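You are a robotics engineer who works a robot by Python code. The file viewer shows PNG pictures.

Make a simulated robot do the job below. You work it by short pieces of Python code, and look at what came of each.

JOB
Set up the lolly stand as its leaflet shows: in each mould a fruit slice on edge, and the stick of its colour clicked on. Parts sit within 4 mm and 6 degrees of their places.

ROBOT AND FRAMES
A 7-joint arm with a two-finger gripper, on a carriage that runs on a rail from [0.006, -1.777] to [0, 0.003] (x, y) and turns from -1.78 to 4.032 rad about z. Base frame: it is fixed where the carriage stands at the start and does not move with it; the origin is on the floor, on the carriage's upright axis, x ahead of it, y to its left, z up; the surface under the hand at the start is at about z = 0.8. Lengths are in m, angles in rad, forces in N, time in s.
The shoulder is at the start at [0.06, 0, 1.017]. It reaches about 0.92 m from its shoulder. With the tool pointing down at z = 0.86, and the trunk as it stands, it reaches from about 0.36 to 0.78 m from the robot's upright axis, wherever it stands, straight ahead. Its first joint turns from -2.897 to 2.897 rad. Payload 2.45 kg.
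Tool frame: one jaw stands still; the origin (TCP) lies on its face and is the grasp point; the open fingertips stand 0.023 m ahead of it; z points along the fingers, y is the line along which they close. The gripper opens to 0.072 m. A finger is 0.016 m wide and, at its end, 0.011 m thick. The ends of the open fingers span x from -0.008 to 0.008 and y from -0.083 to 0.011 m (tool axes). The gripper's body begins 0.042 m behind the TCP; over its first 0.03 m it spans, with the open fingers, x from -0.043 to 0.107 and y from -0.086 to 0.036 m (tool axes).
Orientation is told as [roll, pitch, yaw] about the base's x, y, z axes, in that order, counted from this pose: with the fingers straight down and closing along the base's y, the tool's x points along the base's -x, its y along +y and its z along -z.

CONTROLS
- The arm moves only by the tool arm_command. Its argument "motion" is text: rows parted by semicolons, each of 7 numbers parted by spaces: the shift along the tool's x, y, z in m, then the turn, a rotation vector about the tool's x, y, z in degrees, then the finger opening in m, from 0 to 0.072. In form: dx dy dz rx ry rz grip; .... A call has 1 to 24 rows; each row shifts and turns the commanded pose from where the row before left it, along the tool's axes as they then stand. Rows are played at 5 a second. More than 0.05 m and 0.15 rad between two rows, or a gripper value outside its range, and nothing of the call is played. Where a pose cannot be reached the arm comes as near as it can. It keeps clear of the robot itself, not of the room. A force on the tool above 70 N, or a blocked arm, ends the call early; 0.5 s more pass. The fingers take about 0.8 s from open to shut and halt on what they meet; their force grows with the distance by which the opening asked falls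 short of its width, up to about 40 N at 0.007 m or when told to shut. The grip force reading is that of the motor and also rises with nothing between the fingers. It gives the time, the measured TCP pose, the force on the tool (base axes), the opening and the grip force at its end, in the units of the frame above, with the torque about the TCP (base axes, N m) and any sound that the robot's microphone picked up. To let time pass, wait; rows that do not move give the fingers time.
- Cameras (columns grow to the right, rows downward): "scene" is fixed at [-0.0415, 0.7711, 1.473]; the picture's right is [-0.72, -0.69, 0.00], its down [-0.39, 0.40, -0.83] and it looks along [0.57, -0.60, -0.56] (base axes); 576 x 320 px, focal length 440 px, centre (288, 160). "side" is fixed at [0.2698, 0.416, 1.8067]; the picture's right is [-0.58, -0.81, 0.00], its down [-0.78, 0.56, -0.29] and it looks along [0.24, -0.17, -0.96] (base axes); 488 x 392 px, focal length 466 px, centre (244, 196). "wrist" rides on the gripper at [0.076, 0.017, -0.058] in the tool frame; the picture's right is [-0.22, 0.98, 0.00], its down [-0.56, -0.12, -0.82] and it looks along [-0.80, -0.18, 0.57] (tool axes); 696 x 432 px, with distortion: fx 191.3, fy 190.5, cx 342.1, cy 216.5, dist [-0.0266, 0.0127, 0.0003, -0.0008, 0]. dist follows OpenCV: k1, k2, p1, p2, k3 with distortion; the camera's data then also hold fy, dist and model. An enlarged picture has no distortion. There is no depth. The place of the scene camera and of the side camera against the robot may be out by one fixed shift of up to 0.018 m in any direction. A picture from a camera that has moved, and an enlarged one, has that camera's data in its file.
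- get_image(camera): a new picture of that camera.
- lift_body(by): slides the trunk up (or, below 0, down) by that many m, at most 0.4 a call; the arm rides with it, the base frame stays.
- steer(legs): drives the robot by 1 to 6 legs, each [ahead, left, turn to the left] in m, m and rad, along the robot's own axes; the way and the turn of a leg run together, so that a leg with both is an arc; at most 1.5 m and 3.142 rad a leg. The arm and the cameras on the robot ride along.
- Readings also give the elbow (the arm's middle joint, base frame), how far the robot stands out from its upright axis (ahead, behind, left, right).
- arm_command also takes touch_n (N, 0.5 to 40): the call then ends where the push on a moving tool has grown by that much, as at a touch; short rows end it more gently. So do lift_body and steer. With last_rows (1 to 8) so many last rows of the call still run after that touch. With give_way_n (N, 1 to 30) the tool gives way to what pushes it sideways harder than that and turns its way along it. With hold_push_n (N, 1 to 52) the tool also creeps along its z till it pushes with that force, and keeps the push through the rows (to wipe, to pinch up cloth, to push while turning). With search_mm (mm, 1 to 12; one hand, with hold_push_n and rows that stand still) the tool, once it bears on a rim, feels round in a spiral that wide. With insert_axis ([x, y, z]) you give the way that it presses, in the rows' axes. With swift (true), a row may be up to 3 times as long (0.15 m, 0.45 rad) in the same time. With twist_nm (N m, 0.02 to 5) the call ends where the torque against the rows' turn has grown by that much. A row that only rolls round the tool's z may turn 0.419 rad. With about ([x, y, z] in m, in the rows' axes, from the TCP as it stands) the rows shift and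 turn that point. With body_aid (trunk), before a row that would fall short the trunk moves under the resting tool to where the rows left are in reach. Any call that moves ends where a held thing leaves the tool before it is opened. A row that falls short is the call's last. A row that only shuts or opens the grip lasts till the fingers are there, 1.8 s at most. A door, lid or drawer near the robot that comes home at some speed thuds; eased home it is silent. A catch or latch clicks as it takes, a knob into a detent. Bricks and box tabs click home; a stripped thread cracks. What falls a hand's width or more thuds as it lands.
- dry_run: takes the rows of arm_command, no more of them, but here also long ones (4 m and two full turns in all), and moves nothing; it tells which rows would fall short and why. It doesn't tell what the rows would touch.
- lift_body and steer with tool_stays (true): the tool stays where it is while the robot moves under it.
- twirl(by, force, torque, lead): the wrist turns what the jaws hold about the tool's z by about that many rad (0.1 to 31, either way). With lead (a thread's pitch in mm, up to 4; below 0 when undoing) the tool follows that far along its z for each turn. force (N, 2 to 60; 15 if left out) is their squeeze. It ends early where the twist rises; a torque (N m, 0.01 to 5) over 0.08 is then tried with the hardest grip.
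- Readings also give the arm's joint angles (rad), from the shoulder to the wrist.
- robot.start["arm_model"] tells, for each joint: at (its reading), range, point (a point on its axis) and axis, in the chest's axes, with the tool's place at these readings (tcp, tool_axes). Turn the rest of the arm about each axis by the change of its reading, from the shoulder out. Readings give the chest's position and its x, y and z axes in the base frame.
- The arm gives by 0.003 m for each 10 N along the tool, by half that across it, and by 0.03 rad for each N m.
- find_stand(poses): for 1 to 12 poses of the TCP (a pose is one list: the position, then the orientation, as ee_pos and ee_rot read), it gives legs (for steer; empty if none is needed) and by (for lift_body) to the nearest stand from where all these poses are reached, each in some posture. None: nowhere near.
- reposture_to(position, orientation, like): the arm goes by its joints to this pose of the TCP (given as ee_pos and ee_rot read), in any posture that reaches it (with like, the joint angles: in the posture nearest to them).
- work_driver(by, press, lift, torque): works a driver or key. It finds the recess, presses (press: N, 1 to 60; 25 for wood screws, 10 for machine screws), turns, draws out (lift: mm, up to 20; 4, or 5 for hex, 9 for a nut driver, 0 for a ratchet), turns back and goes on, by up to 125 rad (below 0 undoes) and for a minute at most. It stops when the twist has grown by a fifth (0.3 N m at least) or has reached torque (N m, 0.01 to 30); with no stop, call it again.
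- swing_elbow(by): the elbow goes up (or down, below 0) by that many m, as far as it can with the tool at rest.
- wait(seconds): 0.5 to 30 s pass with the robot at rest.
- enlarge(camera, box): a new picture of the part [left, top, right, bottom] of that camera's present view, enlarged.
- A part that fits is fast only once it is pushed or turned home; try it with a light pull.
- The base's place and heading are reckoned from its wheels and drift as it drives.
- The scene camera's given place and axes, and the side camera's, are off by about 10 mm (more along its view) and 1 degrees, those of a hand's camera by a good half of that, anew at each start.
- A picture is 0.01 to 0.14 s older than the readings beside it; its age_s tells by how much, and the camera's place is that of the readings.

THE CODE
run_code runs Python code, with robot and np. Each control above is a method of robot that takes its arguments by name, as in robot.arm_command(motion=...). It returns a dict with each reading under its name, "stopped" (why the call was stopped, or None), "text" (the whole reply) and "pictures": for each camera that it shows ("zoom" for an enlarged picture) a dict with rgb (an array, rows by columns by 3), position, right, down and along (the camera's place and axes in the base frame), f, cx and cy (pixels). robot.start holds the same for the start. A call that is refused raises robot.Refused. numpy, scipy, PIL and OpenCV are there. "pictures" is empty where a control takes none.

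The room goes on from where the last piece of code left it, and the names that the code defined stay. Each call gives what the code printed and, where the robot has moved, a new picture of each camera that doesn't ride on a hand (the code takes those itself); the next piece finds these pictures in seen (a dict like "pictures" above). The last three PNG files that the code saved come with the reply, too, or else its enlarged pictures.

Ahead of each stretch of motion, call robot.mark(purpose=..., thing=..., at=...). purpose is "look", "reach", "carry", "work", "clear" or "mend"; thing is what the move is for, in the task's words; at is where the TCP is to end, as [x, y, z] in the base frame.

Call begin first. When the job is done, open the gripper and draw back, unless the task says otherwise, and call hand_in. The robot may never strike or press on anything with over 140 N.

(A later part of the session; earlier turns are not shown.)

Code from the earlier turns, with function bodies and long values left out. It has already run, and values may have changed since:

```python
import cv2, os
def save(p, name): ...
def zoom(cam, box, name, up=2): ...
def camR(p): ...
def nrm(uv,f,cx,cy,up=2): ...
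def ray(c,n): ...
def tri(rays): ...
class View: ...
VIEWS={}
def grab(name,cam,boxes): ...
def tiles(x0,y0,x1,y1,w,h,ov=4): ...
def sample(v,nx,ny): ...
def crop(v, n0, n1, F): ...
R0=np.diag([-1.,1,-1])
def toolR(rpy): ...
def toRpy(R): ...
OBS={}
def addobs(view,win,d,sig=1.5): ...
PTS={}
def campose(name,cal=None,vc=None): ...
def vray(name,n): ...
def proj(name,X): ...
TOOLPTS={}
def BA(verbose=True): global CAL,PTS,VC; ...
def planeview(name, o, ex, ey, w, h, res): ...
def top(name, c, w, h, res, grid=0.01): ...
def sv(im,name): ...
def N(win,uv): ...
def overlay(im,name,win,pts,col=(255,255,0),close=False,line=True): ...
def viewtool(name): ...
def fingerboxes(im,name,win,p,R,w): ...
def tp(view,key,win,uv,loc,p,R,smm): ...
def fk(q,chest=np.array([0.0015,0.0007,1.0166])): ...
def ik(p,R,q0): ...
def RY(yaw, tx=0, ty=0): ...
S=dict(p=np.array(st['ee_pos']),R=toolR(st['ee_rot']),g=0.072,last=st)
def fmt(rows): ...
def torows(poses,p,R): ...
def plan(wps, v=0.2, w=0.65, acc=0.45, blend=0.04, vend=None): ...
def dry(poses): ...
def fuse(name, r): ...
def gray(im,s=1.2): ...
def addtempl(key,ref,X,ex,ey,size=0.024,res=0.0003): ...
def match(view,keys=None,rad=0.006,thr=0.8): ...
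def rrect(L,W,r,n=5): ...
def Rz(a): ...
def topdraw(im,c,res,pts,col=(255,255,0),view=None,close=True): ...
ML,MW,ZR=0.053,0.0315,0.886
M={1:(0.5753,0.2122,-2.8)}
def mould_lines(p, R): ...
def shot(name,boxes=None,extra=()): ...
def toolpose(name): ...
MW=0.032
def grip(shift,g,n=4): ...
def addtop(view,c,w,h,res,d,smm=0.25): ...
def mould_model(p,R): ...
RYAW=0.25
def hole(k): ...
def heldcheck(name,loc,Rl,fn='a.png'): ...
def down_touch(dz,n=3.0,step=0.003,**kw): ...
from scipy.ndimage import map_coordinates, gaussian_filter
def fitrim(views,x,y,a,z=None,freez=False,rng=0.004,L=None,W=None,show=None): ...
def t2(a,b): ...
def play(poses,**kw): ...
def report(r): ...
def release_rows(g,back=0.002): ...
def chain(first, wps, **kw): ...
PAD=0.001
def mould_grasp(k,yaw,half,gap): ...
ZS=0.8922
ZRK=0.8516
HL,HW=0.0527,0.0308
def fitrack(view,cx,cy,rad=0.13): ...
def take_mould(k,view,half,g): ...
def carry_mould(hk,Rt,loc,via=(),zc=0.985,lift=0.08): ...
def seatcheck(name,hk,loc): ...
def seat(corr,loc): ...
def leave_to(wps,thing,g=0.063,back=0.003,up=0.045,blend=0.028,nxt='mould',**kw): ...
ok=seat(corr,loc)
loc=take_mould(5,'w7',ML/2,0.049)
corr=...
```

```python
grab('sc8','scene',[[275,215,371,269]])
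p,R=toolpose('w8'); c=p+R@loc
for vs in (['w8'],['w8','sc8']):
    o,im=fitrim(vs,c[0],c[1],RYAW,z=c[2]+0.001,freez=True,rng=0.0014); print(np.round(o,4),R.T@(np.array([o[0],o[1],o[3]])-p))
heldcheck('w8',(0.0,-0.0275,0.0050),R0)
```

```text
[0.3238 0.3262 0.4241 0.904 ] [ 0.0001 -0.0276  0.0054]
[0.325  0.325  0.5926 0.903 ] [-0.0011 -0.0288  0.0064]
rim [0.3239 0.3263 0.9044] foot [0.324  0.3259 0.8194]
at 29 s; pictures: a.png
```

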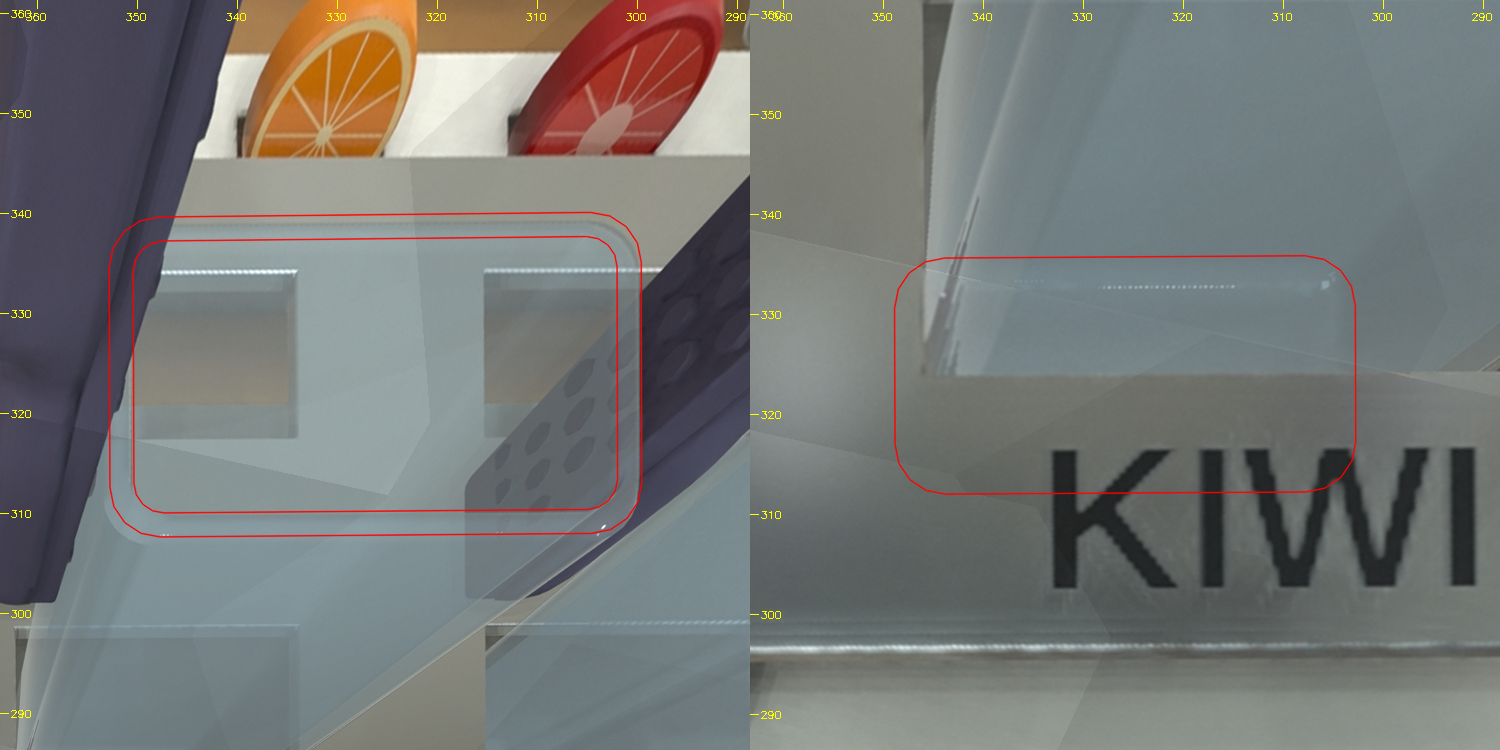

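```python
loc=np.array([0,-0.0276,0.0054])
ok=seat(np.array([-0.0001,-0.0003]),loc)
if ok:
    gp,R=mould_grasp(2,M[2][2]-90,MW/2,0.003)
    r=leave_to([(gp+[0,0,0.052],R,0.046),(gp,)],'mould',up=0.047)
    shot('w9',tiles(116,0,580,290,232,144,10),extra=tiles(215,130,440,266,116,72,8))
    o,im=fitrim(['w9'],*M[2],rng=0.0021); print(o,M[2]); sv(im,'a.png')
    grab('sc9','scene',[[275,215,371,269]]); grab('sd9','side',[[222,262,304,328]])
    o,im=fitrim(['sc9','sd9'],*hole('Kn'),RYAW,z=0.8925,freez=True,rng=0.0021); print(o,hole('Kn')); sv(im,'b.png')
```

```text
t 30.8 pos [0.324  0.3536 0.8979] rpy [-0.3  0.   0.2] err mm [0.2 0.6 0. ] deg [-0.34 -0.   -0.08] F [-0.3, -0.8, 0.6] T [0.01, 0.0, 0.0] w 0.0529 22.0 q [-0.54, 0.61, 0.52, 2.06, -0.71, 0.7, 1.24]
    stopped in row 6: the force on the tool changed by as much as was asked; the commanded pose now lies on the row's line, as far along as the tool got
rim z 0.8925000000000001
t 31.4 pos [0.3235 0.354  0.8978] rpy [-0.3  0.   0.2] err mm [-0.3  1.  -0.1] deg [-0.34 -0.   -0.08] F [0.2, -0.3, 0.4] T [-0.02, -0.01, 0.0] w 0.0628 0.1 q [-0.54, 0.61, 0.52, 2.06, -0.71, 0.7, 1.25]
    mean force: [-0.18, 0.21, 0.14]
t 34.8 pos [0.56   0.1477 0.8929] rpy [  0.1  -0.2 -13.8] err mm [ 0.5 -0.3  1.9] deg [ 0.07 -0.19  0.18] F [-0.3, 0.1, 0.0] T [-0.02, -0.02, -0.06] w 0.0465 0.1 q [0.02, 0.74, 0.45, 1.78, -0.68, 0.84, 0.7]
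(np.float64(0.5549231558864801), np.float64(0.1286171920204915), np.float64(76.41360169966619), 0.886) (np.float64(0.5546523796066906), np.float64(0.12860473936560898), np.float64(76.01361891054887))
(np.float64(0.324610321114516), np.float64(0.32514843303885926), np.float64(0.1854404006727505), np.float64(0.8927448637467048)) [0.324  0.3258]
at 35 s; pictures: scene, side, a.png, b.png
```

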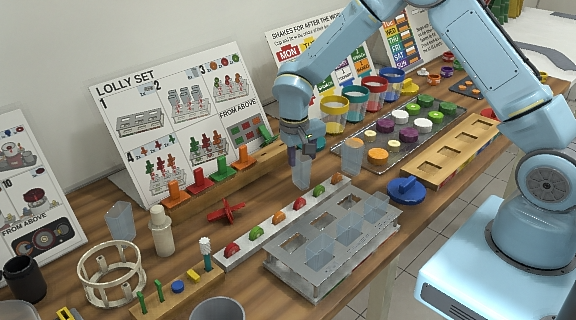

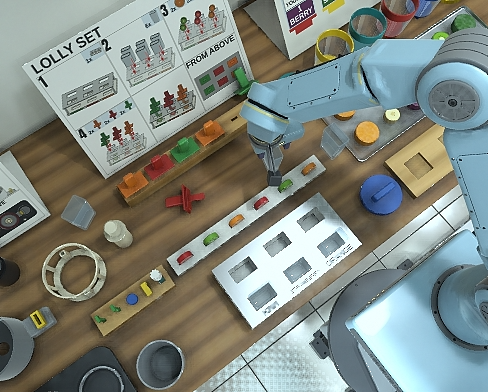

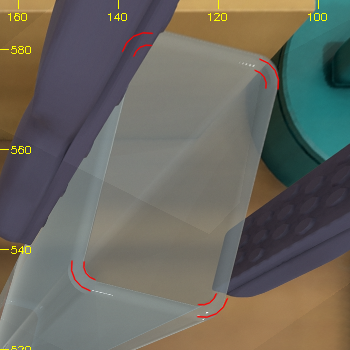

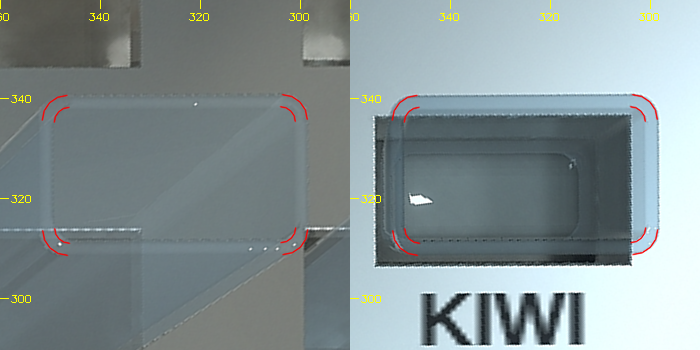

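```python
loc=take_mould(2,'w9',MW/2,0.028); print(loc)
if S['last']['width']>0.030:
    r=carry_mould('Sf',RY(90+RYAW),loc,zc=0.985,lift=0.075)
    corr=seatcheck('w10','Sf',loc)
    heldcheck('w10',loc,R0@Rz(90),'b.png')
```

```text
loc [ 0.0006 -0.0206  0.0067]
t 36.1 pos [0.5593 0.1453 0.8922] rpy [  0.1  -0.2 -13.8] err mm [1.2 0.6 1.2] deg [ 0.07 -0.19  0.18] F [-0.1, 0.3, 0.7] T [-0.02, -0.03, -0.02] w 0.0307 15.6 q [0.03, 0.74, 0.45, 1.78, -0.68, 0.84, 0.7]
    mean force: [0.02, 0.34, 0.07]
[ 0.     -0.017   0.0067]
t 40.6 pos [0.3749 0.2385 0.9102] rpy [ 0.1  0.1 90.1] err mm [1.5 0.3 0.3] deg [-0.11  0.06 -0.12] F [-0.1, -0.2, 0.6] T [-0.01, -0.02, 0.02] w 0.0307 16.3 q [0.0, 0.62, 0.84, 2.22, -0.99, 0.76, -0.34]
rim [0.3922 0.2392 0.4128 0.9038] model [0.3922 0.2388 0.9038] rack shift [0.001  0.0019] (np.float32(2.4), np.float32(10.0)) correction mm [-0.8159  0.909 ]
rim [0.3922 0.2388 0.9038] foot [0.3922 0.2387 0.8188]
at 41 s; pictures: scene, side, a.png, b.png
```

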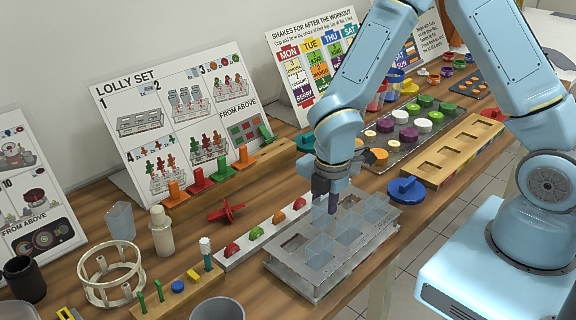

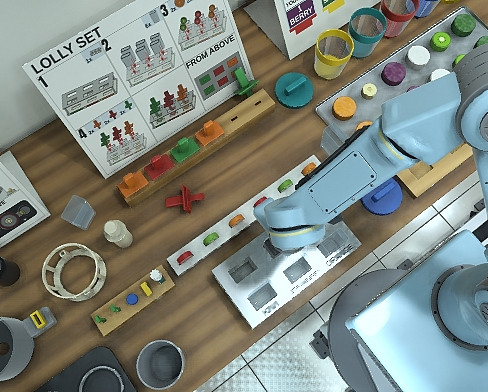

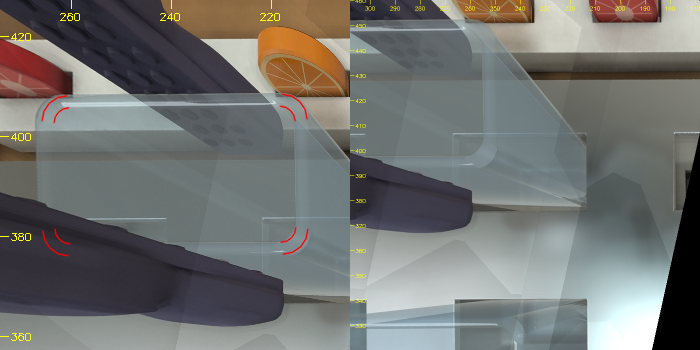

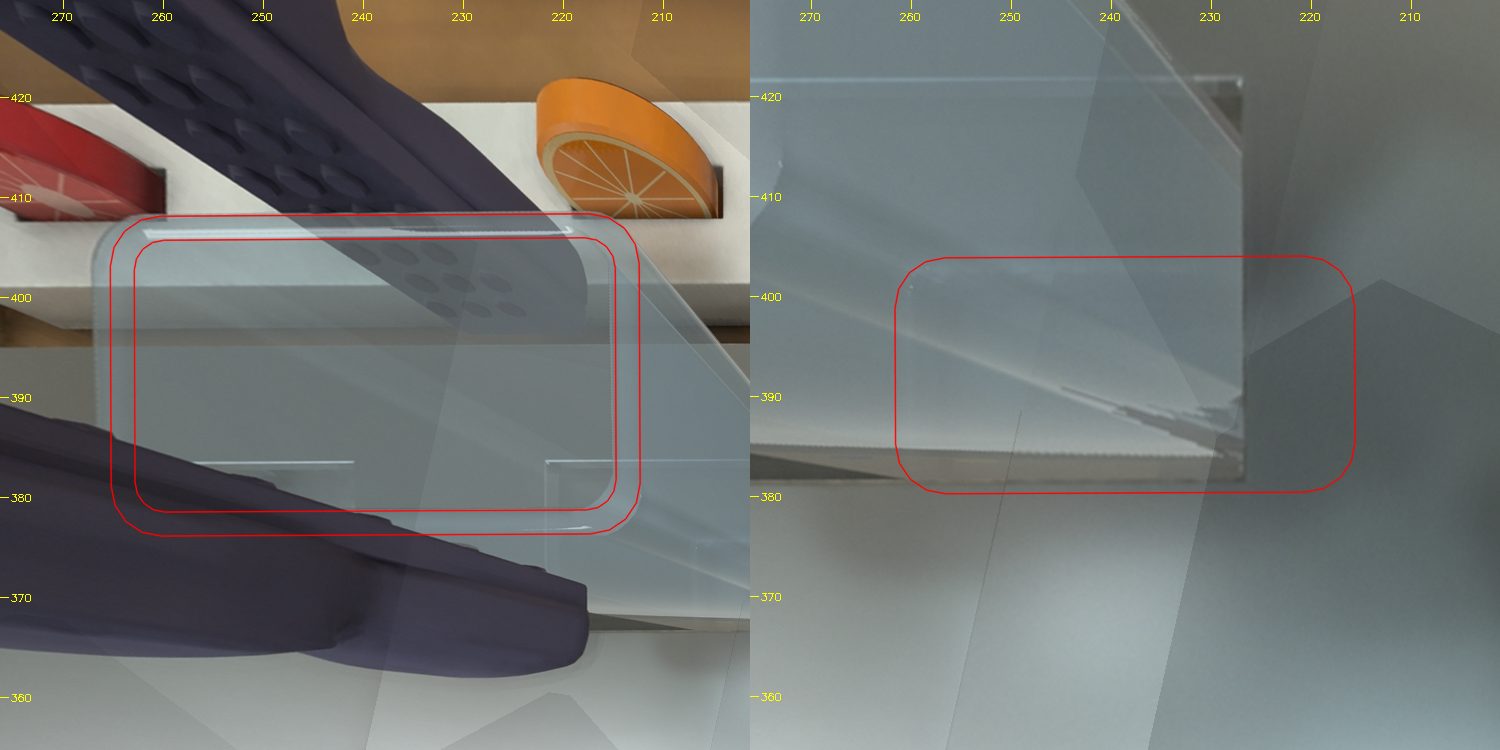

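```python
loc=np.array([0,-0.017,0.006])
ok=seat(np.array([-0.0006,0.0009]),loc)
sv(top('w10',[0.40,0.31,ZRK],0.28,0.24,0.0002),'a.png')
sv(crop(VIEWS['w10'],(-1.2,-1.15),(1.3,0.4),600),'b.png')
```

```text
t 42.5 pos [0.3721 0.2405 0.8979] rpy [-0.1  0.1 90.1] err mm [-0.7  1.4  0. ] deg [-0.11 -0.06 -0.12] F [-0.3, 0.8, -0.1] T [-0.01, -0.02, 0.01] w 0.0307 15.7 q [-0.03, 0.63, 0.81, 2.22, -1.02, 0.73, -0.3]
    stopped in row 6: the force on the tool changed by as much as was asked; the commanded pose now lies on the row's line, as far along as the tool got
rim z 0.8919
at 42 s; pictures: scene, side, a.png, b.png
```

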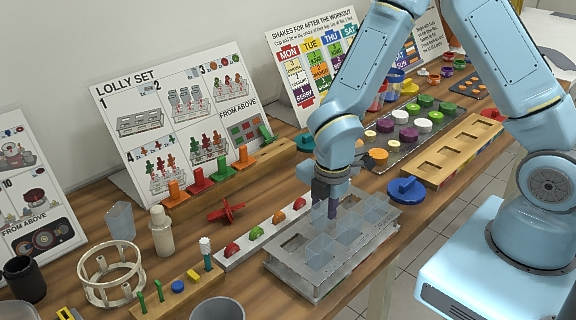

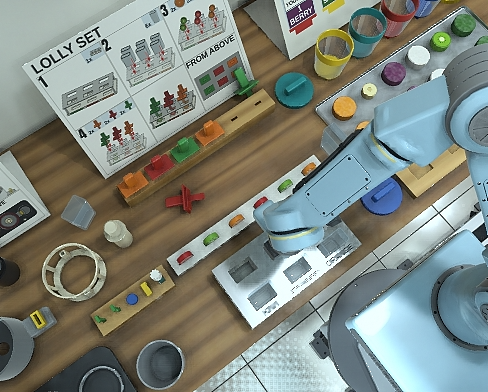

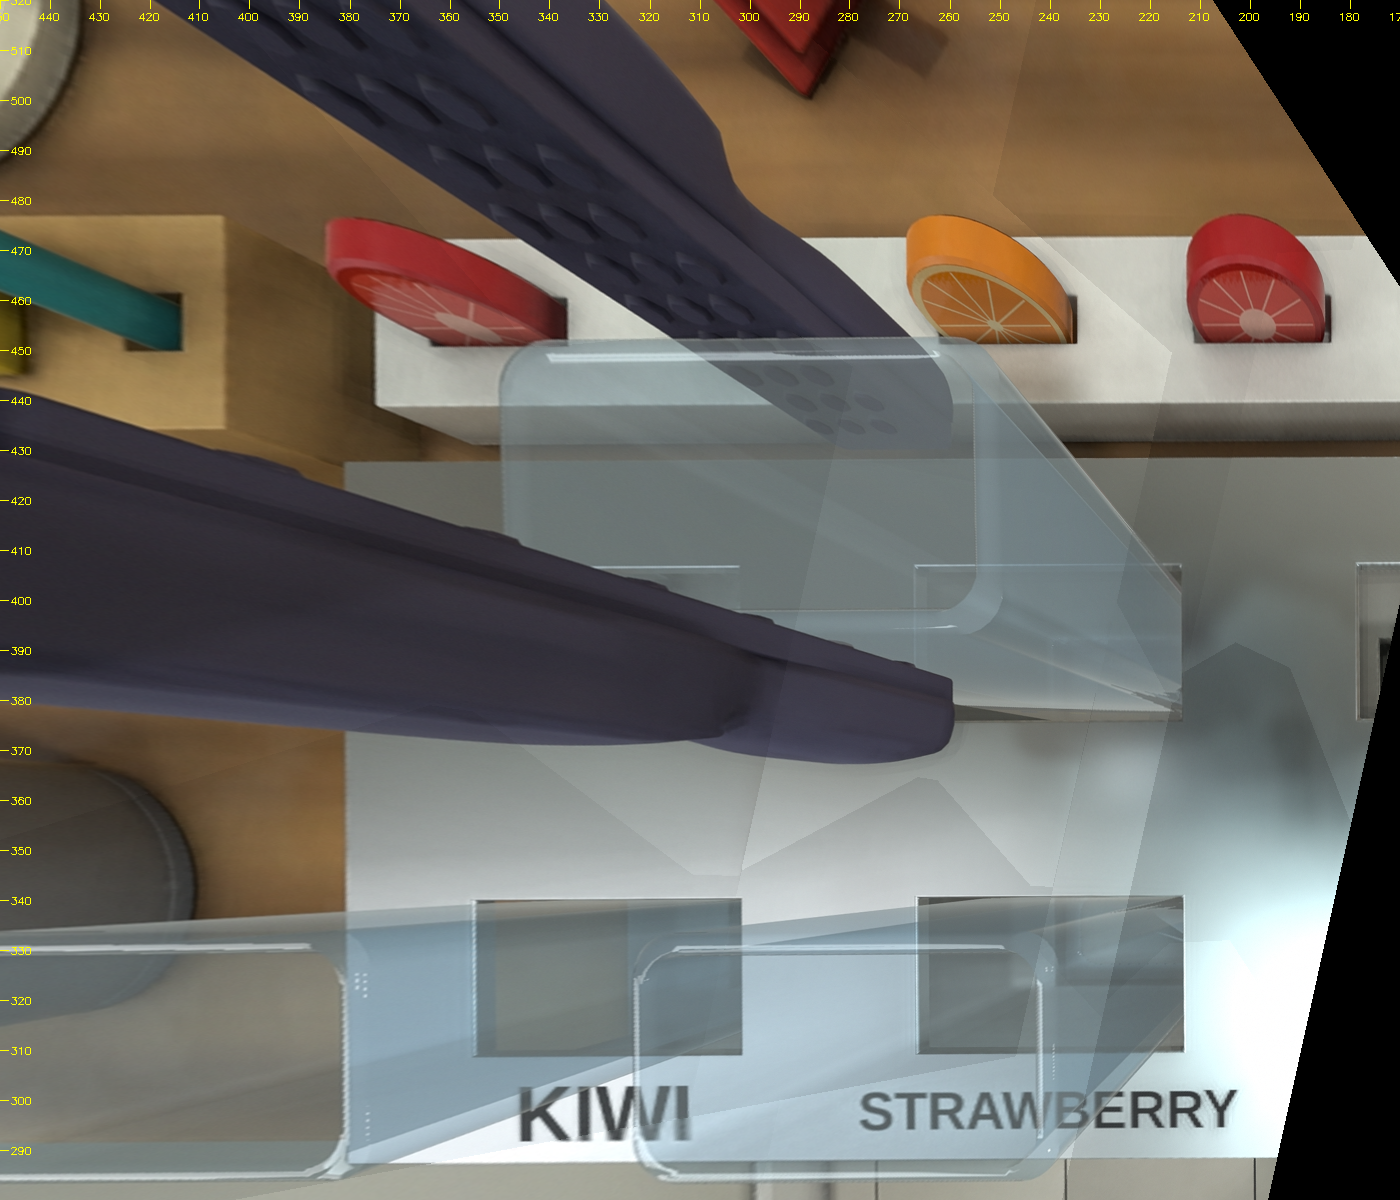

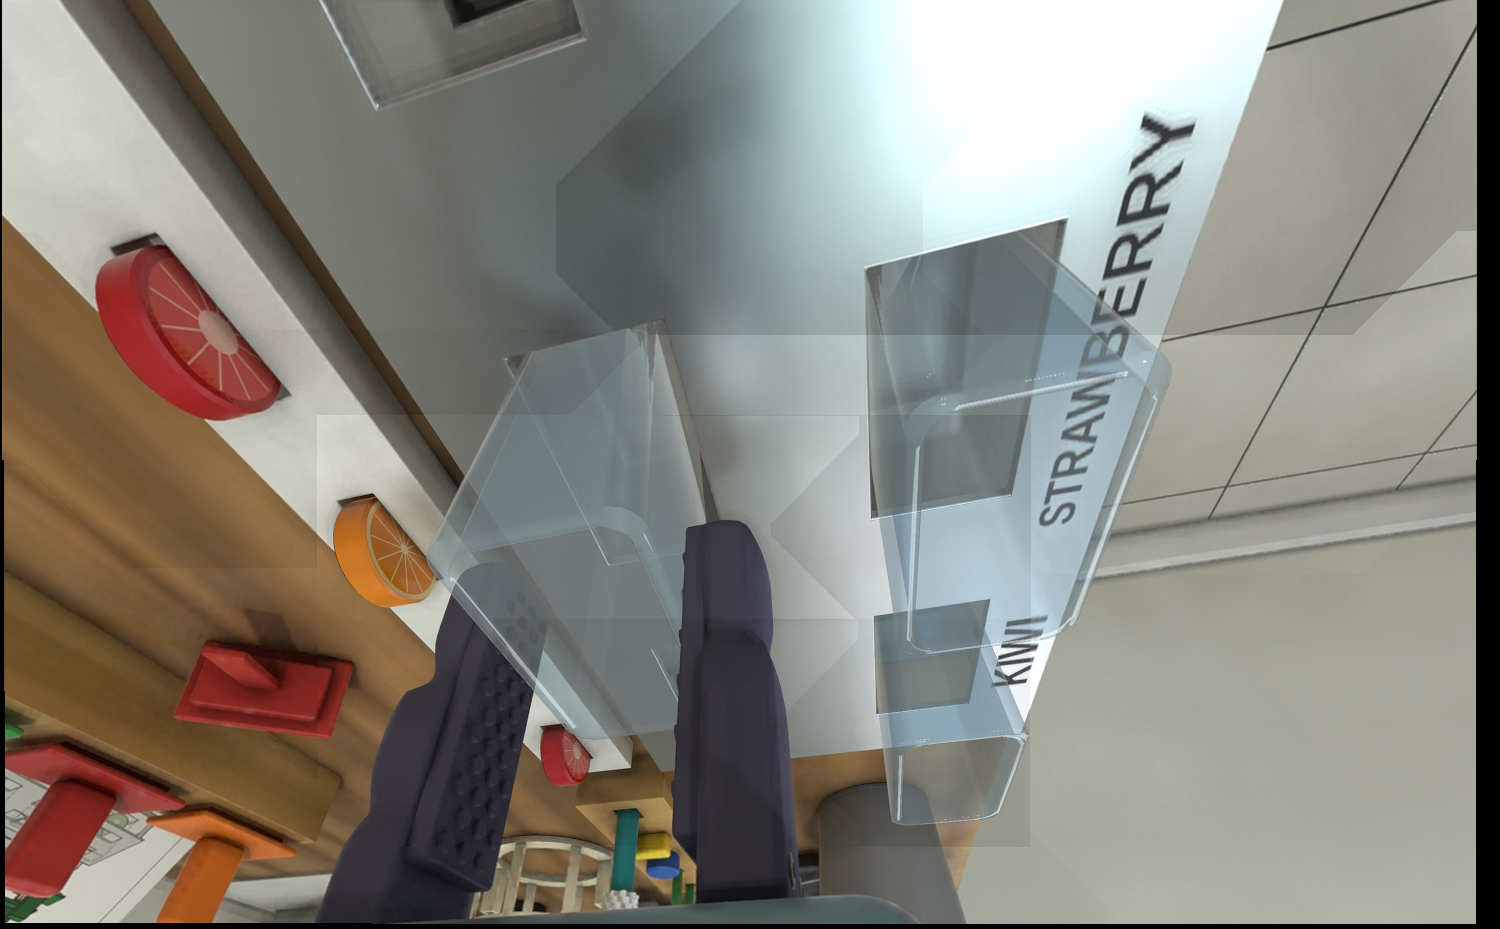

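```python
addtop('w10',[0.40,0.31,ZRK],0.28,0.24,0.0002,dict(rFL=(344,463),Kf1=(740,566),Kn0=(472,899),Kn1=(742,898),Kn2=(743,1055),Kn3=(473,1057),Of0=(1356,563),Of3=(1357,719),tNL=(375,404)))
addtop('w3',[0.357,0.238,0.8517],0.30,0.16,0.0002,dict(Sn0=(615,485),Sn3=(616,641),Sn2=(882,639),Sf0=(614,155)))
OBS.pop(('w3','Sf0'))
addtop('w10',[0.40,0.31,ZRK],0.28,0.24,0.0002,dict(Sn0=(916,896),Sn3=(917,1054),Sn2=(1185,1052)))
sd=BA()
H={k:np.mean([PTS[k+str(i)] for i in range(4)],0) for k in ['Kf','Kn','Of']}; print(H)
for k in ['rFL','rFR','rNL','rNR','s5','lBL','tFR','oL']: print(k,PTS[k],sd[k])
for (v,k),(X,n,s) in TOOLPTS.items(): print(v,k,(proj(v,X)-n)/s)
o,im=fitrim(['w0','scene0','side4'],*M[4],freez=True,rng=0.0021); print(o)
o6,im=fitrim(['w1','scene0','side0'],*M[6],freez=True,rng=0.0021); print(o6)
o2,im=fitrim(['w1','w0','scene0','side0'],*M[1],freez=True,rng=0.0021); print(o2)
```

```text
cal [[ 0.0012  0.008  -0.0113  0.0017 -0.0079  0.0108]
 [ 0.0041 -0.0039 -0.0145 -0.0087 -0.0078 -0.012 ]
 [-0.0026  0.0044  0.0007 -0.0033 -0.0036  0.    ]]
sd [[0.0016 0.0017 0.0014 0.0013 0.0015 0.0019]
 [0.0025 0.0017 0.0016 0.0016 0.0026 0.0019]
 [0.0004 0.0004 0.0006 0.0011 0.0013 0.002 ]]
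side0 rms 0.45 [] 
scene0 rms 0.59 [('tNL', [-0.0, -2.2]), ('oL', [0.2, -2.1])] 
w0 rms 0.42 [('oL', [-1.3, -2.0])] [ 0.0001  0.     -0.     -0.0001 -0.0004  0.0006]
w1 rms 0.27 [] [ 0.     -0.     -0.      0.      0.0001 -0.    ]
w2 rms 0.09 [] [ 0.     -0.0001  0.0001 -0.0001 -0.0001 -0.0001]
w3 rms 0.42 [] [-0.0004 -0.0003  0.0001 -0.     -0.     -0.0005]
w4 rms 0.34 [] [ 0.0003  0.0003  0.0003  0.0001 -0.     -0.    ]
w10 rms 0.43 [] [-0.0002 -0.0001 -0.0009 -0.0003  0.0001 -0.    ]
{'Kf': array([0.3895, 0.327 , 0.8521]), 'Kn': array([0.3236, 0.3267, 0.8521]), 'Of': array([0.3902, 0.1514, 0.8521])}
rFL [0.4257 0.379  0.852 ] [0.0006 0.0005 0.0007]
rFR [0.427  0.1    0.8521] [0.0005 0.0006 0.0008]
rNL [0.2864 0.3785 0.8521] [0.0009 0.0009 0.0008]
rNR [0.2876 0.0995 0.8521] [0.0005 0.0007 0.0008]
s5 [0.6776 0.1395 0.8407] [0.0006 0.0006 0.0009]
lBL [0.7435 0.4505 0.8035] [0.0013 0.0009 0.0015]
tFR [0.5096 0.0402 0.8147] [0.0006 0.0008 0.0009]
oL [0.7424 0.5928 0.8028] [0.0015 0.0012 0.0019]
w0 f+ [-1.4215  0.0804]
w0 m+ [ 1.1271 -0.5324]
w0 m- [1.0369 0.1231]
scene0 f+ [ 1.7364 -0.4963]
scene0 m+ [0.7974 0.5178]
scene0 m- [-0.15   -0.5806]
(np.float64(0.4990181591797171), np.float64(-0.0007063470612322337), np.float64(90.72105152561194), np.float64(0.8872711863894273))
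(np.float64(0.6872804134981578), np.float64(0.5326250500145167), np.float64(30.419390421377745), np.float64(0.8870743609615148))
(np.float64(0.5752742025288293), np.float64(0.2132559628311552), np.float64(-3.2497490186752054), np.float64(0.8864614916410434))
at 42 s; pictures: none, as the robot has not moved
```

```python
ZR,ZS,ZRK,ZT=0.8866,0.8927,0.8521,0.8017; RC=np.array([0.3569,0.2391]); RYAW=0.23; PAD=0.0002
M[4]=o[:3]; M[6]=o6[:3]
gp,R=mould_grasp(4,M[4][2],ML/2,0.003)
if ok:
    r=leave_to([(gp+[0,0,0.052],R,0.065),(gp,)],'mould',g=0.041,up=0.047)
    shot('w11',tiles(116,0,580,290,232,144,10),extra=tiles(215,130,440,266,116,72,8))
    o,im=fitrim(['w11'],*M[4],rng=0.0021); print(o,M[4]); sv(im,'a.png')
    grab('sc11','scene',[[275,180,371,234]]); grab('sd11','side',[[238,208,320,274]])
    o,im=fitrim(['sc11','sd11'],*hole('Sf'),RYAW,z=ZS,freez=True,rng=0.0021); print(o,hole('Sf')); sv(im,'b.png')
```

```text
t 43.0 pos [0.3721 0.2405 0.8979] rpy [-0.1  0.1 90.1] err mm [-0.7  1.4  0. ] deg [-0.11 -0.06 -0.12] F [-0.1, 0.1, 0.5] T [-0.01, 0.0, -0.01] w 0.0408 0.1 q [-0.03, 0.63, 0.81, 2.22, -1.02, 0.73, -0.3]
    mean force: [0.02, -0.22, 0.39]
t 46.1 pos [ 0.4707 -0.0009  0.8913] rpy [-0.1  0.  90.6] err mm [ 1.4  0.2 -0.3] deg [ 0.   -0.06 -0.14] F [0.8, 0.4, -1.1] T [0.03, 0.02, -0.01] w 0.0646 0.0 q [0.6, 0.67, 0.79, 2.17, -1.02, 0.74, -0.99]
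(np.float64(0.4982247871324798), np.float64(-0.0014449277062370926), np.float64(90.70693124669992), 0.8866) (np.float64(0.4990181591797171), np.float64(-0.0007063470612322337), np.float64(90.72105152561194))
(np.float64(0.3911446399020684), np.float64(0.23818659169963305), np.float64(0.3654372136058245), np.float64(0.8933045751242303)) [0.3899 0.2392]
at 46 s; pictures: scene, side, a.png, b.png
```

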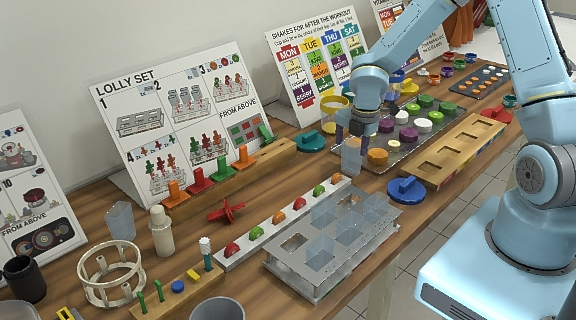

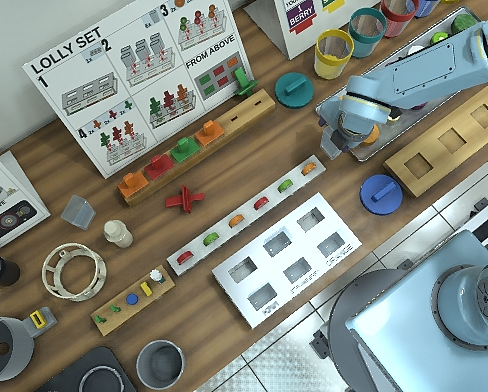

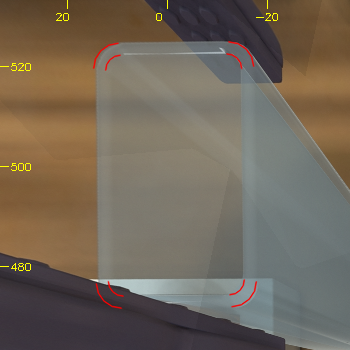

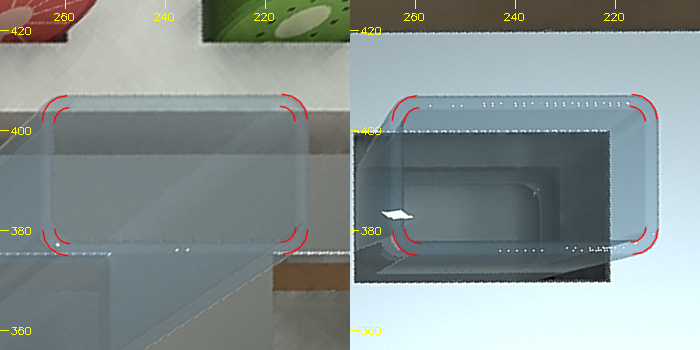

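```python
loc=take_mould(4,'w11',ML/2,0.049); print(loc)
if S['last']['width']>0.051:
    r=carry_mould('Of',RY(180+RYAW),loc,zc=0.985,lift=0.075)
    corr=seatcheck('w12','Of',loc)
    heldcheck('w12',loc,R0,'b.png')
```

```text
loc [ 0.0002 -0.0279  0.0057]
t 47.5 pos [ 0.4708 -0.0026  0.8927] rpy [-0.1  0.  90.6] err mm [ 0.3 -1.4  1.1] deg [ 0.   -0.06 -0.14] F [0.0, -0.9, 0.3] T [-0.01, 0.0, 0.01] w 0.0529 19.0 q [0.6, 0.67, 0.79, 2.17, -1.02, 0.74, -0.99]
    mean force: [-0.38, 0.28, 0.02]
[ 0.     -0.0267  0.0057]
t 51.6 pos [0.3914 0.1256 0.9099] rpy [   0.1   -0.1 -179.8] err mm [1.  0.9 0.5] deg [-0.11  0.06 -0.02] F [0.8, -0.3, -0.1] T [0.02, 0.01, -0.01] w 0.0529 18.4 q [0.49, 0.7, 1.12, 2.34, -1.25, 0.87, -1.98]
rim [0.3912 0.1539 1.0776 0.9042] model [0.3916 0.1518 0.9042] rack shift [ 0.0001 -0.0012] (np.float32(4.6), np.float32(4.9)) correction mm [-0.8913 -3.6791]
rim [0.3916 0.1518 0.9042] foot [0.3914 0.1517 0.8192]
at 52 s; pictures: scene, side, a.png, b.png
```

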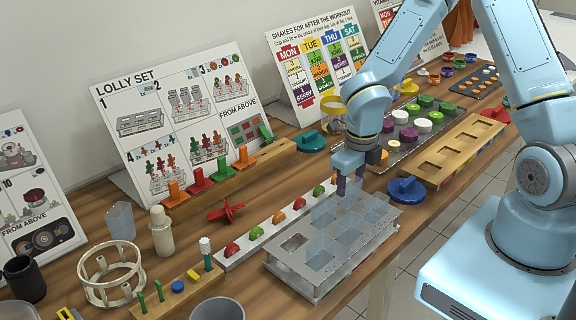

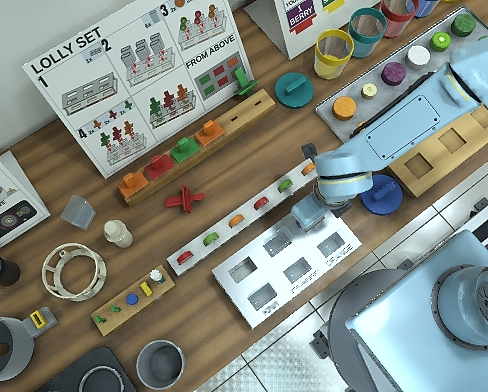

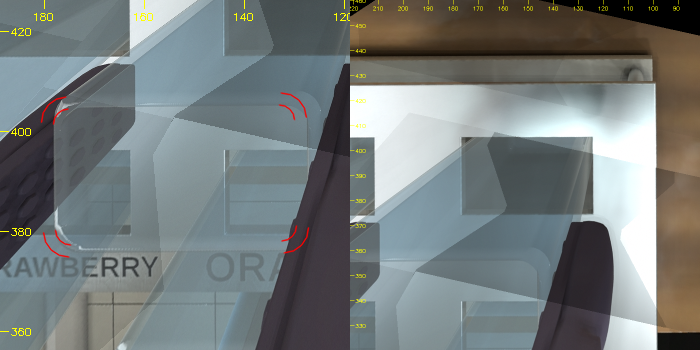

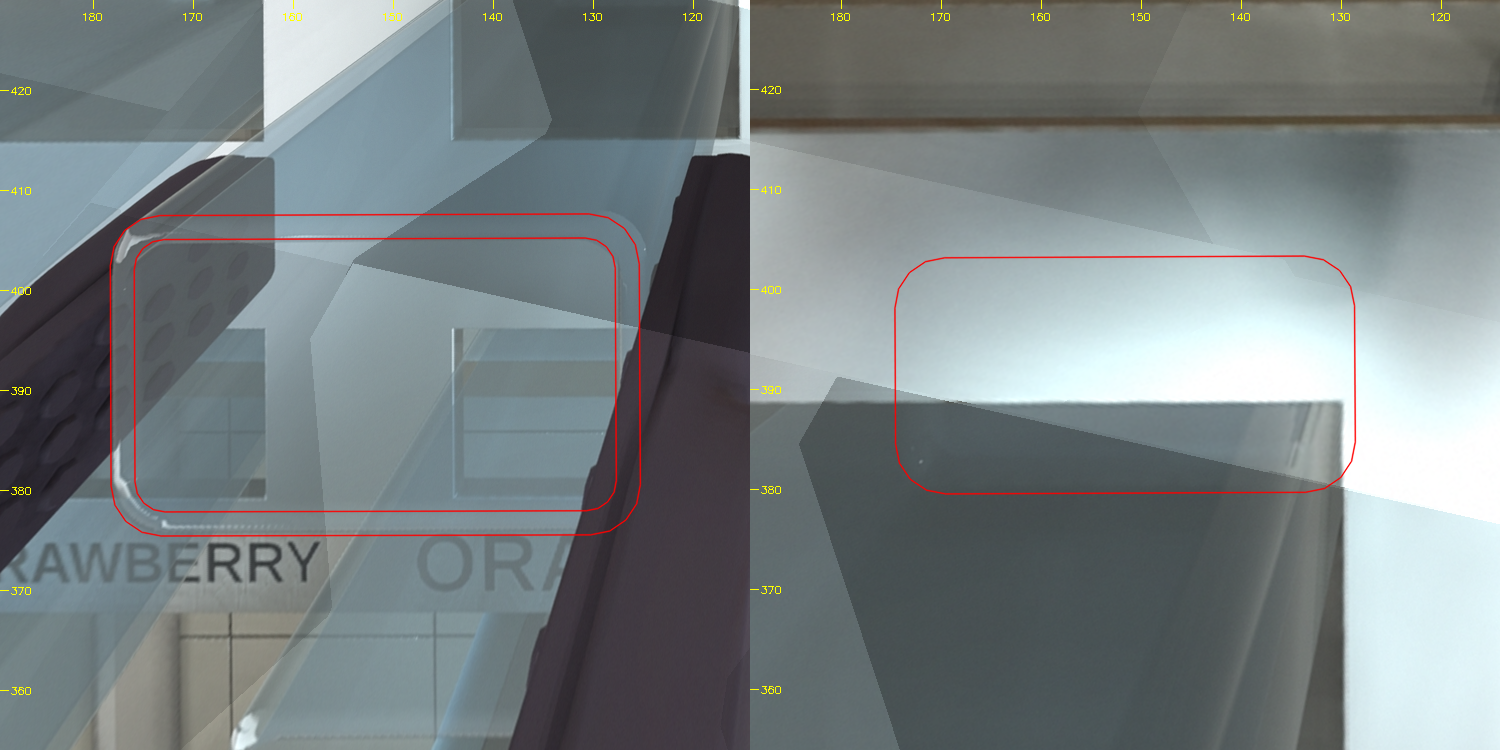

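```python
ok=seat(np.array([-0.0012,-0.0010]),loc)
TH=30
R6=RY(180+M[6][2],0,TH); c6=np.array([M[6][0],M[6][1],ZR]); loc6=np.array([0,-ML/2-PAD,0.008])
gp=c6-R6@loc6+R6[:,1]*0.003
u6=np.array([np.cos(np.radians(M[6][2])),np.sin(np.radians(M[6][2])),0])
p0=S['p'].copy(); rel,_=release_rows(0.063,0.003)
wps6=[((0.56,0.40,0.99),RY(180+M[6][2],0,TH-4),0.066),(gp+[0,0,0.062]-u6*0.022,R6),(gp,)]
path=chain(rel,[(p0+S['R'][:,1]*0.003+[0,0,0.05],)]+wps6,blend=0.028)
print(len(path),gp); dry(path[:24])
q=np.array(S['last']['joint angles'])
for P_,B,g in path: q,e,ea=ik(P_,B,q); print(P_,q.round(2),round(e,4))
```

```text
t 53.4 pos [0.3899 0.1242 0.8997] rpy [   0.    -0.1 -179.8] err mm [0.7 0.5 0. ] deg [-0.    0.06 -0.02] F [-0.8, 0.1, -0.8] T [-0.02, -0.03, 0.06] w 0.0529 19.2 q [0.48, 0.72, 1.1, 2.36, -1.3, 0.86, -1.93]
    stopped in row 6: the force on the tool changed by as much as was asked; the commanded pose now lies on the row's line, as far along as the tool got
rim z 0.8939643043070459
20 [0.6989 0.505  0.8935]
every row is in reach
[0.3892 0.1237 0.8997] [ 0.48  0.72  1.1   2.36 -1.3   0.85 -1.93] 0.0
[0.3892 0.1222 0.8997] [ 0.49  0.72  1.1   2.37 -1.3   0.85 -1.93] 0.0
[0.3892 0.122  0.9089] [ 0.51  0.7   1.13  2.36 -1.27  0.87 -1.97] 0.0
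[0.3898 0.1223 0.9349] [ 0.57  0.66  1.21  2.34 -1.19  0.92 -2.06] 0.0
[0.4025 0.1426 0.9529] [ 0.54  0.65  1.25  2.28 -1.18  0.96 -2.11] 0.0
[0.4232 0.1764 0.9577] [ 0.44  0.67  1.22  2.2  -1.22  0.97 -2.11] 0.0
[0.4439 0.2102 0.9626] [ 0.35  0.7   1.19  2.12 -1.27  0.98 -2.13] 0.0
[0.4646 0.2441 0.9675] [ 0.26  0.72  1.16  2.04 -1.32  1.   -2.16] 0.0
[0.4853 0.2779 0.9724] [ 0.17  0.75  1.12  1.94 -1.37  1.01 -2.19] 0.0
[0.506  0.3117 0.9773] [ 0.09  0.79  1.1   1.85 -1.41  1.02 -2.24] 0.0
[0.5267 0.3455 0.9821] [ 0.01  0.82  1.07  1.74 -1.45  1.02 -2.3 ] 0.0
[0.5474 0.3793 0.987 ] [-0.06  0.87  1.04  1.63 -1.48  1.03 -2.37] 0.0
[0.5723 0.409  0.9861] [-0.13  0.92  1.02  1.5  -1.5   1.03 -2.45] 0.0
[0.6027 0.4334 0.9777] [-0.2   1.    0.99  1.34 -1.51  1.06 -2.53] 0.0
[0.6333 0.4574 0.9689] [-0.28  1.08  0.97  1.15 -1.51  1.09 -2.63] 0.0
[0.6638 0.4812 0.9597] [-0.36  1.17  0.96  0.92 -1.5   1.12 -2.77] 0.0
[0.6842 0.4962 0.939 ] [-0.43  1.26  0.95  0.72 -1.49  1.14 -2.88] 0.0
[0.6925 0.5013 0.9142] [-0.46  1.32  0.95  0.64 -1.49  1.13 -2.91] 0.0
[0.6973 0.504  0.8988] [-0.48  1.36  0.95  0.57 -1.49  1.13 -2.94] 0.0
[0.6989 0.505  0.8935] [-0.49  1.38  0.95  0.55 -1.48  1.13 -2.96] 0.0
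at 53 s; pictures: scene, side
```

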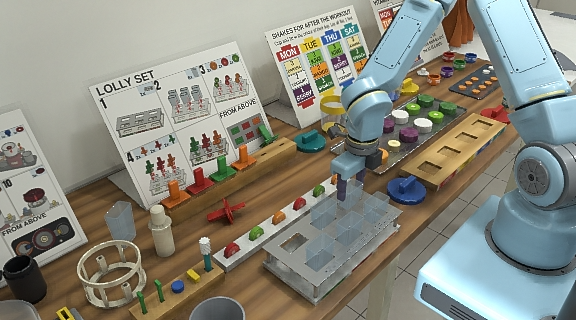

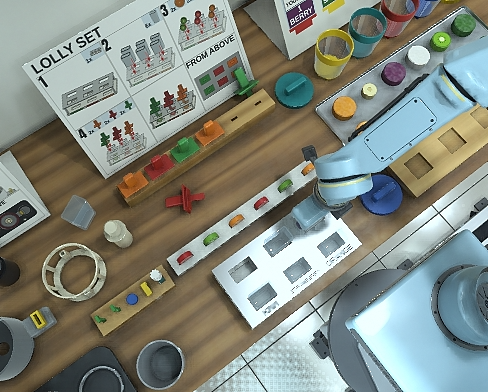

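```python
hov=gp+[0,0,0.038]-u6*0.014
r=leave_to([((0.56,0.40,0.99),RY(180+M[6][2],0,TH-4),0.066),(gp+[0,0,0.07]-u6*0.026,R6),(hov,)],'mould',up=0.05)
shot('w13',tiles(116,0,580,290,232,144,10),extra=tiles(215,70,440,266,116,72,8))
o,im=fitrim(['w13'],*M[6],rng=0.0028); print(o,M[6]); sv(im,'a.png')
grab('sc13','scene',[[300,160,396,214]]); grab('sd13','side',[[270,185,352,251]])
o_,im=fitrim(['sc13','sd13'],*hole('Of'),RYAW,z=ZS,freez=True,rng=0.0021); print(o_,hole('Of')); sv(im,'b.png')
sv(crop(VIEWS['w13'],(-1.2,-1.15),(1.3,0.4),500),'c.png')
print(toolpose('w13')[0]-S['p'])
```

```text
t 54.0 pos [0.3899 0.1242 0.8997] rpy [   0.    -0.1 -179.8] err mm [0.7 0.5 0. ] deg [-0.    0.06 -0.02] F [0.5, 0.1, 0.5] T [0.0, 0.0, 0.0] w 0.063 0.0 q [0.48, 0.72, 1.1, 2.36, -1.3, 0.86, -1.93]
    mean force: [-0.19, 0.34, 0.07]
t 58.2 pos [0.6865 0.498  0.9313] rpy [  -0.1   29.9 -149.5] err mm [-0.3  0.1 -0.2] deg [0.04 0.13 0.1 ] F [-0.4, -0.7, -0.1] T [0.02, -0.01, -0.01] w 0.0658 0.0 q [-0.45, 1.28, 0.91, 0.67, -1.44, 1.13, -2.9]
(np.float64(0.6865002493302373), np.float64(0.5319353512025171), np.float64(28.989735684026538), 0.8866) (np.float64(0.6872804134981578), np.float64(0.5326250500145167), np.float64(30.419390421377745))
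(np.float64(0.39112147802737485), np.float64(0.15046960573729248), np.float64(0.10434510255018989), np.float64(0.8928947332553877)) [0.3903 0.1514]
[ 0.0009  0.0002 -0.0001]
at 58 s; pictures: scene, side, a.png, b.png, c.png
```

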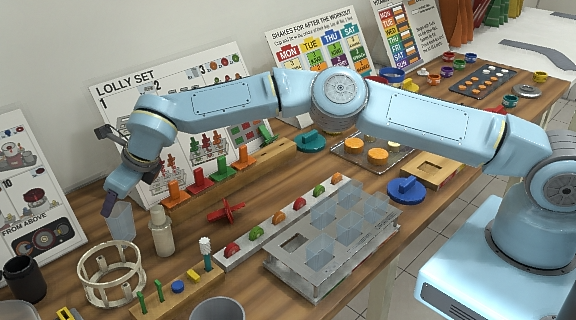

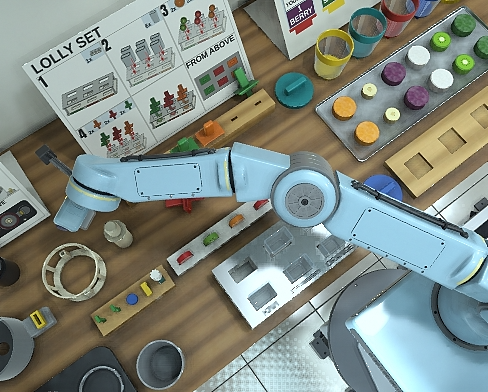

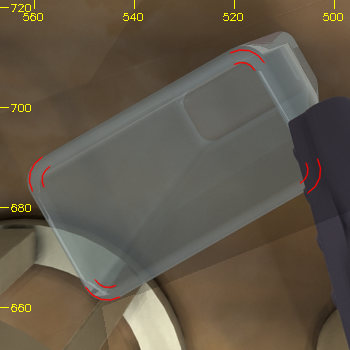

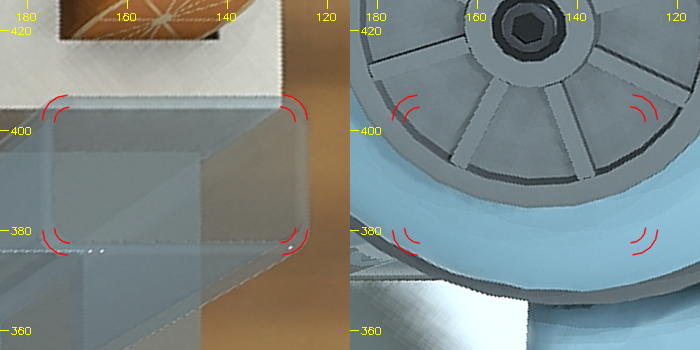

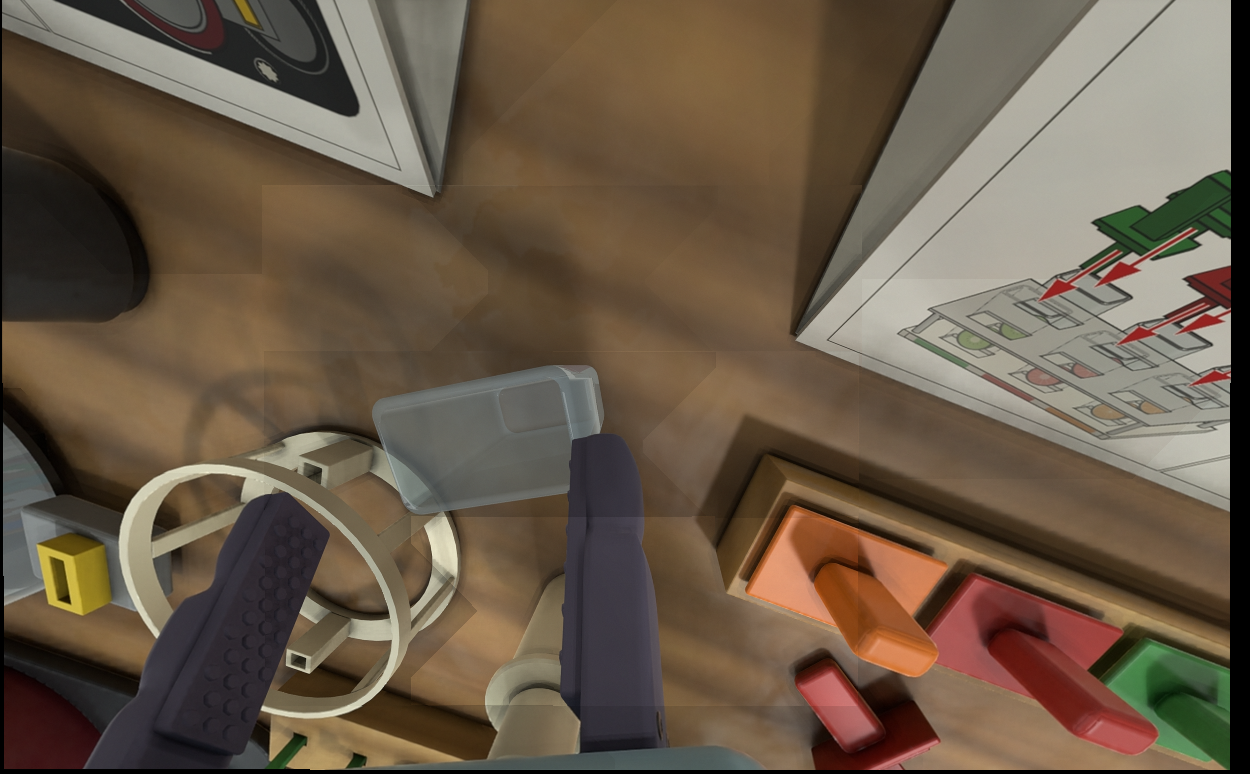

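```python
off=toolpose('w13')[0]-S['p']
M[6]=(o[0],o[1],29.7)
R6=RY(180+M[6][2],0,TH); c6=np.array([M[6][0],M[6][1],ZR]); gp=c6-R6@loc6+R6[:,1]*0.003-off
robot.mark(purpose='reach',thing='mould',at=gp.tolist())
r=play(plan([(gp,R6,0.064)],v=0.1))
shot('w14',tiles(116,0,580,290,232,144,10),extra=tiles(215,70,440,266,116,72,8))
o,im=fitrim(['w14'],*M[6],rng=0.0014); print(o,M[6])
c=np.array([o[0],o[1],ZR]); im=top('w14',c,0.09,0.09,0.0001)
for l in mould_lines(c,Rz(o[2])): topdraw(im,c,0.0001,l,(255,0,0))
sv(im,'a.png'); p,R=toolpose('w14'); print(R.T@(c-p))
grab('sc14','scene',[[85,165,181,219],[85,200,181,254]]); sv(crop(VIEWS['sc14'],(-0.46,0.012),(-0.245,0.21),4000),'b.png')
```

```text
t 59.3 pos [0.6957 0.5055 0.8935] rpy [  -0.1   29.9 -150.2] err mm [-1.2  1.5 -0.1] deg [0.04 0.13 0.18] F [0.1, 0.0, -0.2] T [0.04, 0.0, 0.02] w 0.0635 0.1 q [-0.5, 1.37, 0.9, 0.55, -1.43, 1.11, -2.95]
(np.float64(0.6860423217179112), np.float64(0.5328530050507463), np.float64(29.15944354815558), 0.8866) (np.float64(0.6865002493302373), np.float64(0.5319353512025171), 29.7)
[-0.     -0.0294  0.0084]
at 59 s; pictures: scene, side, a.png, b.png
```

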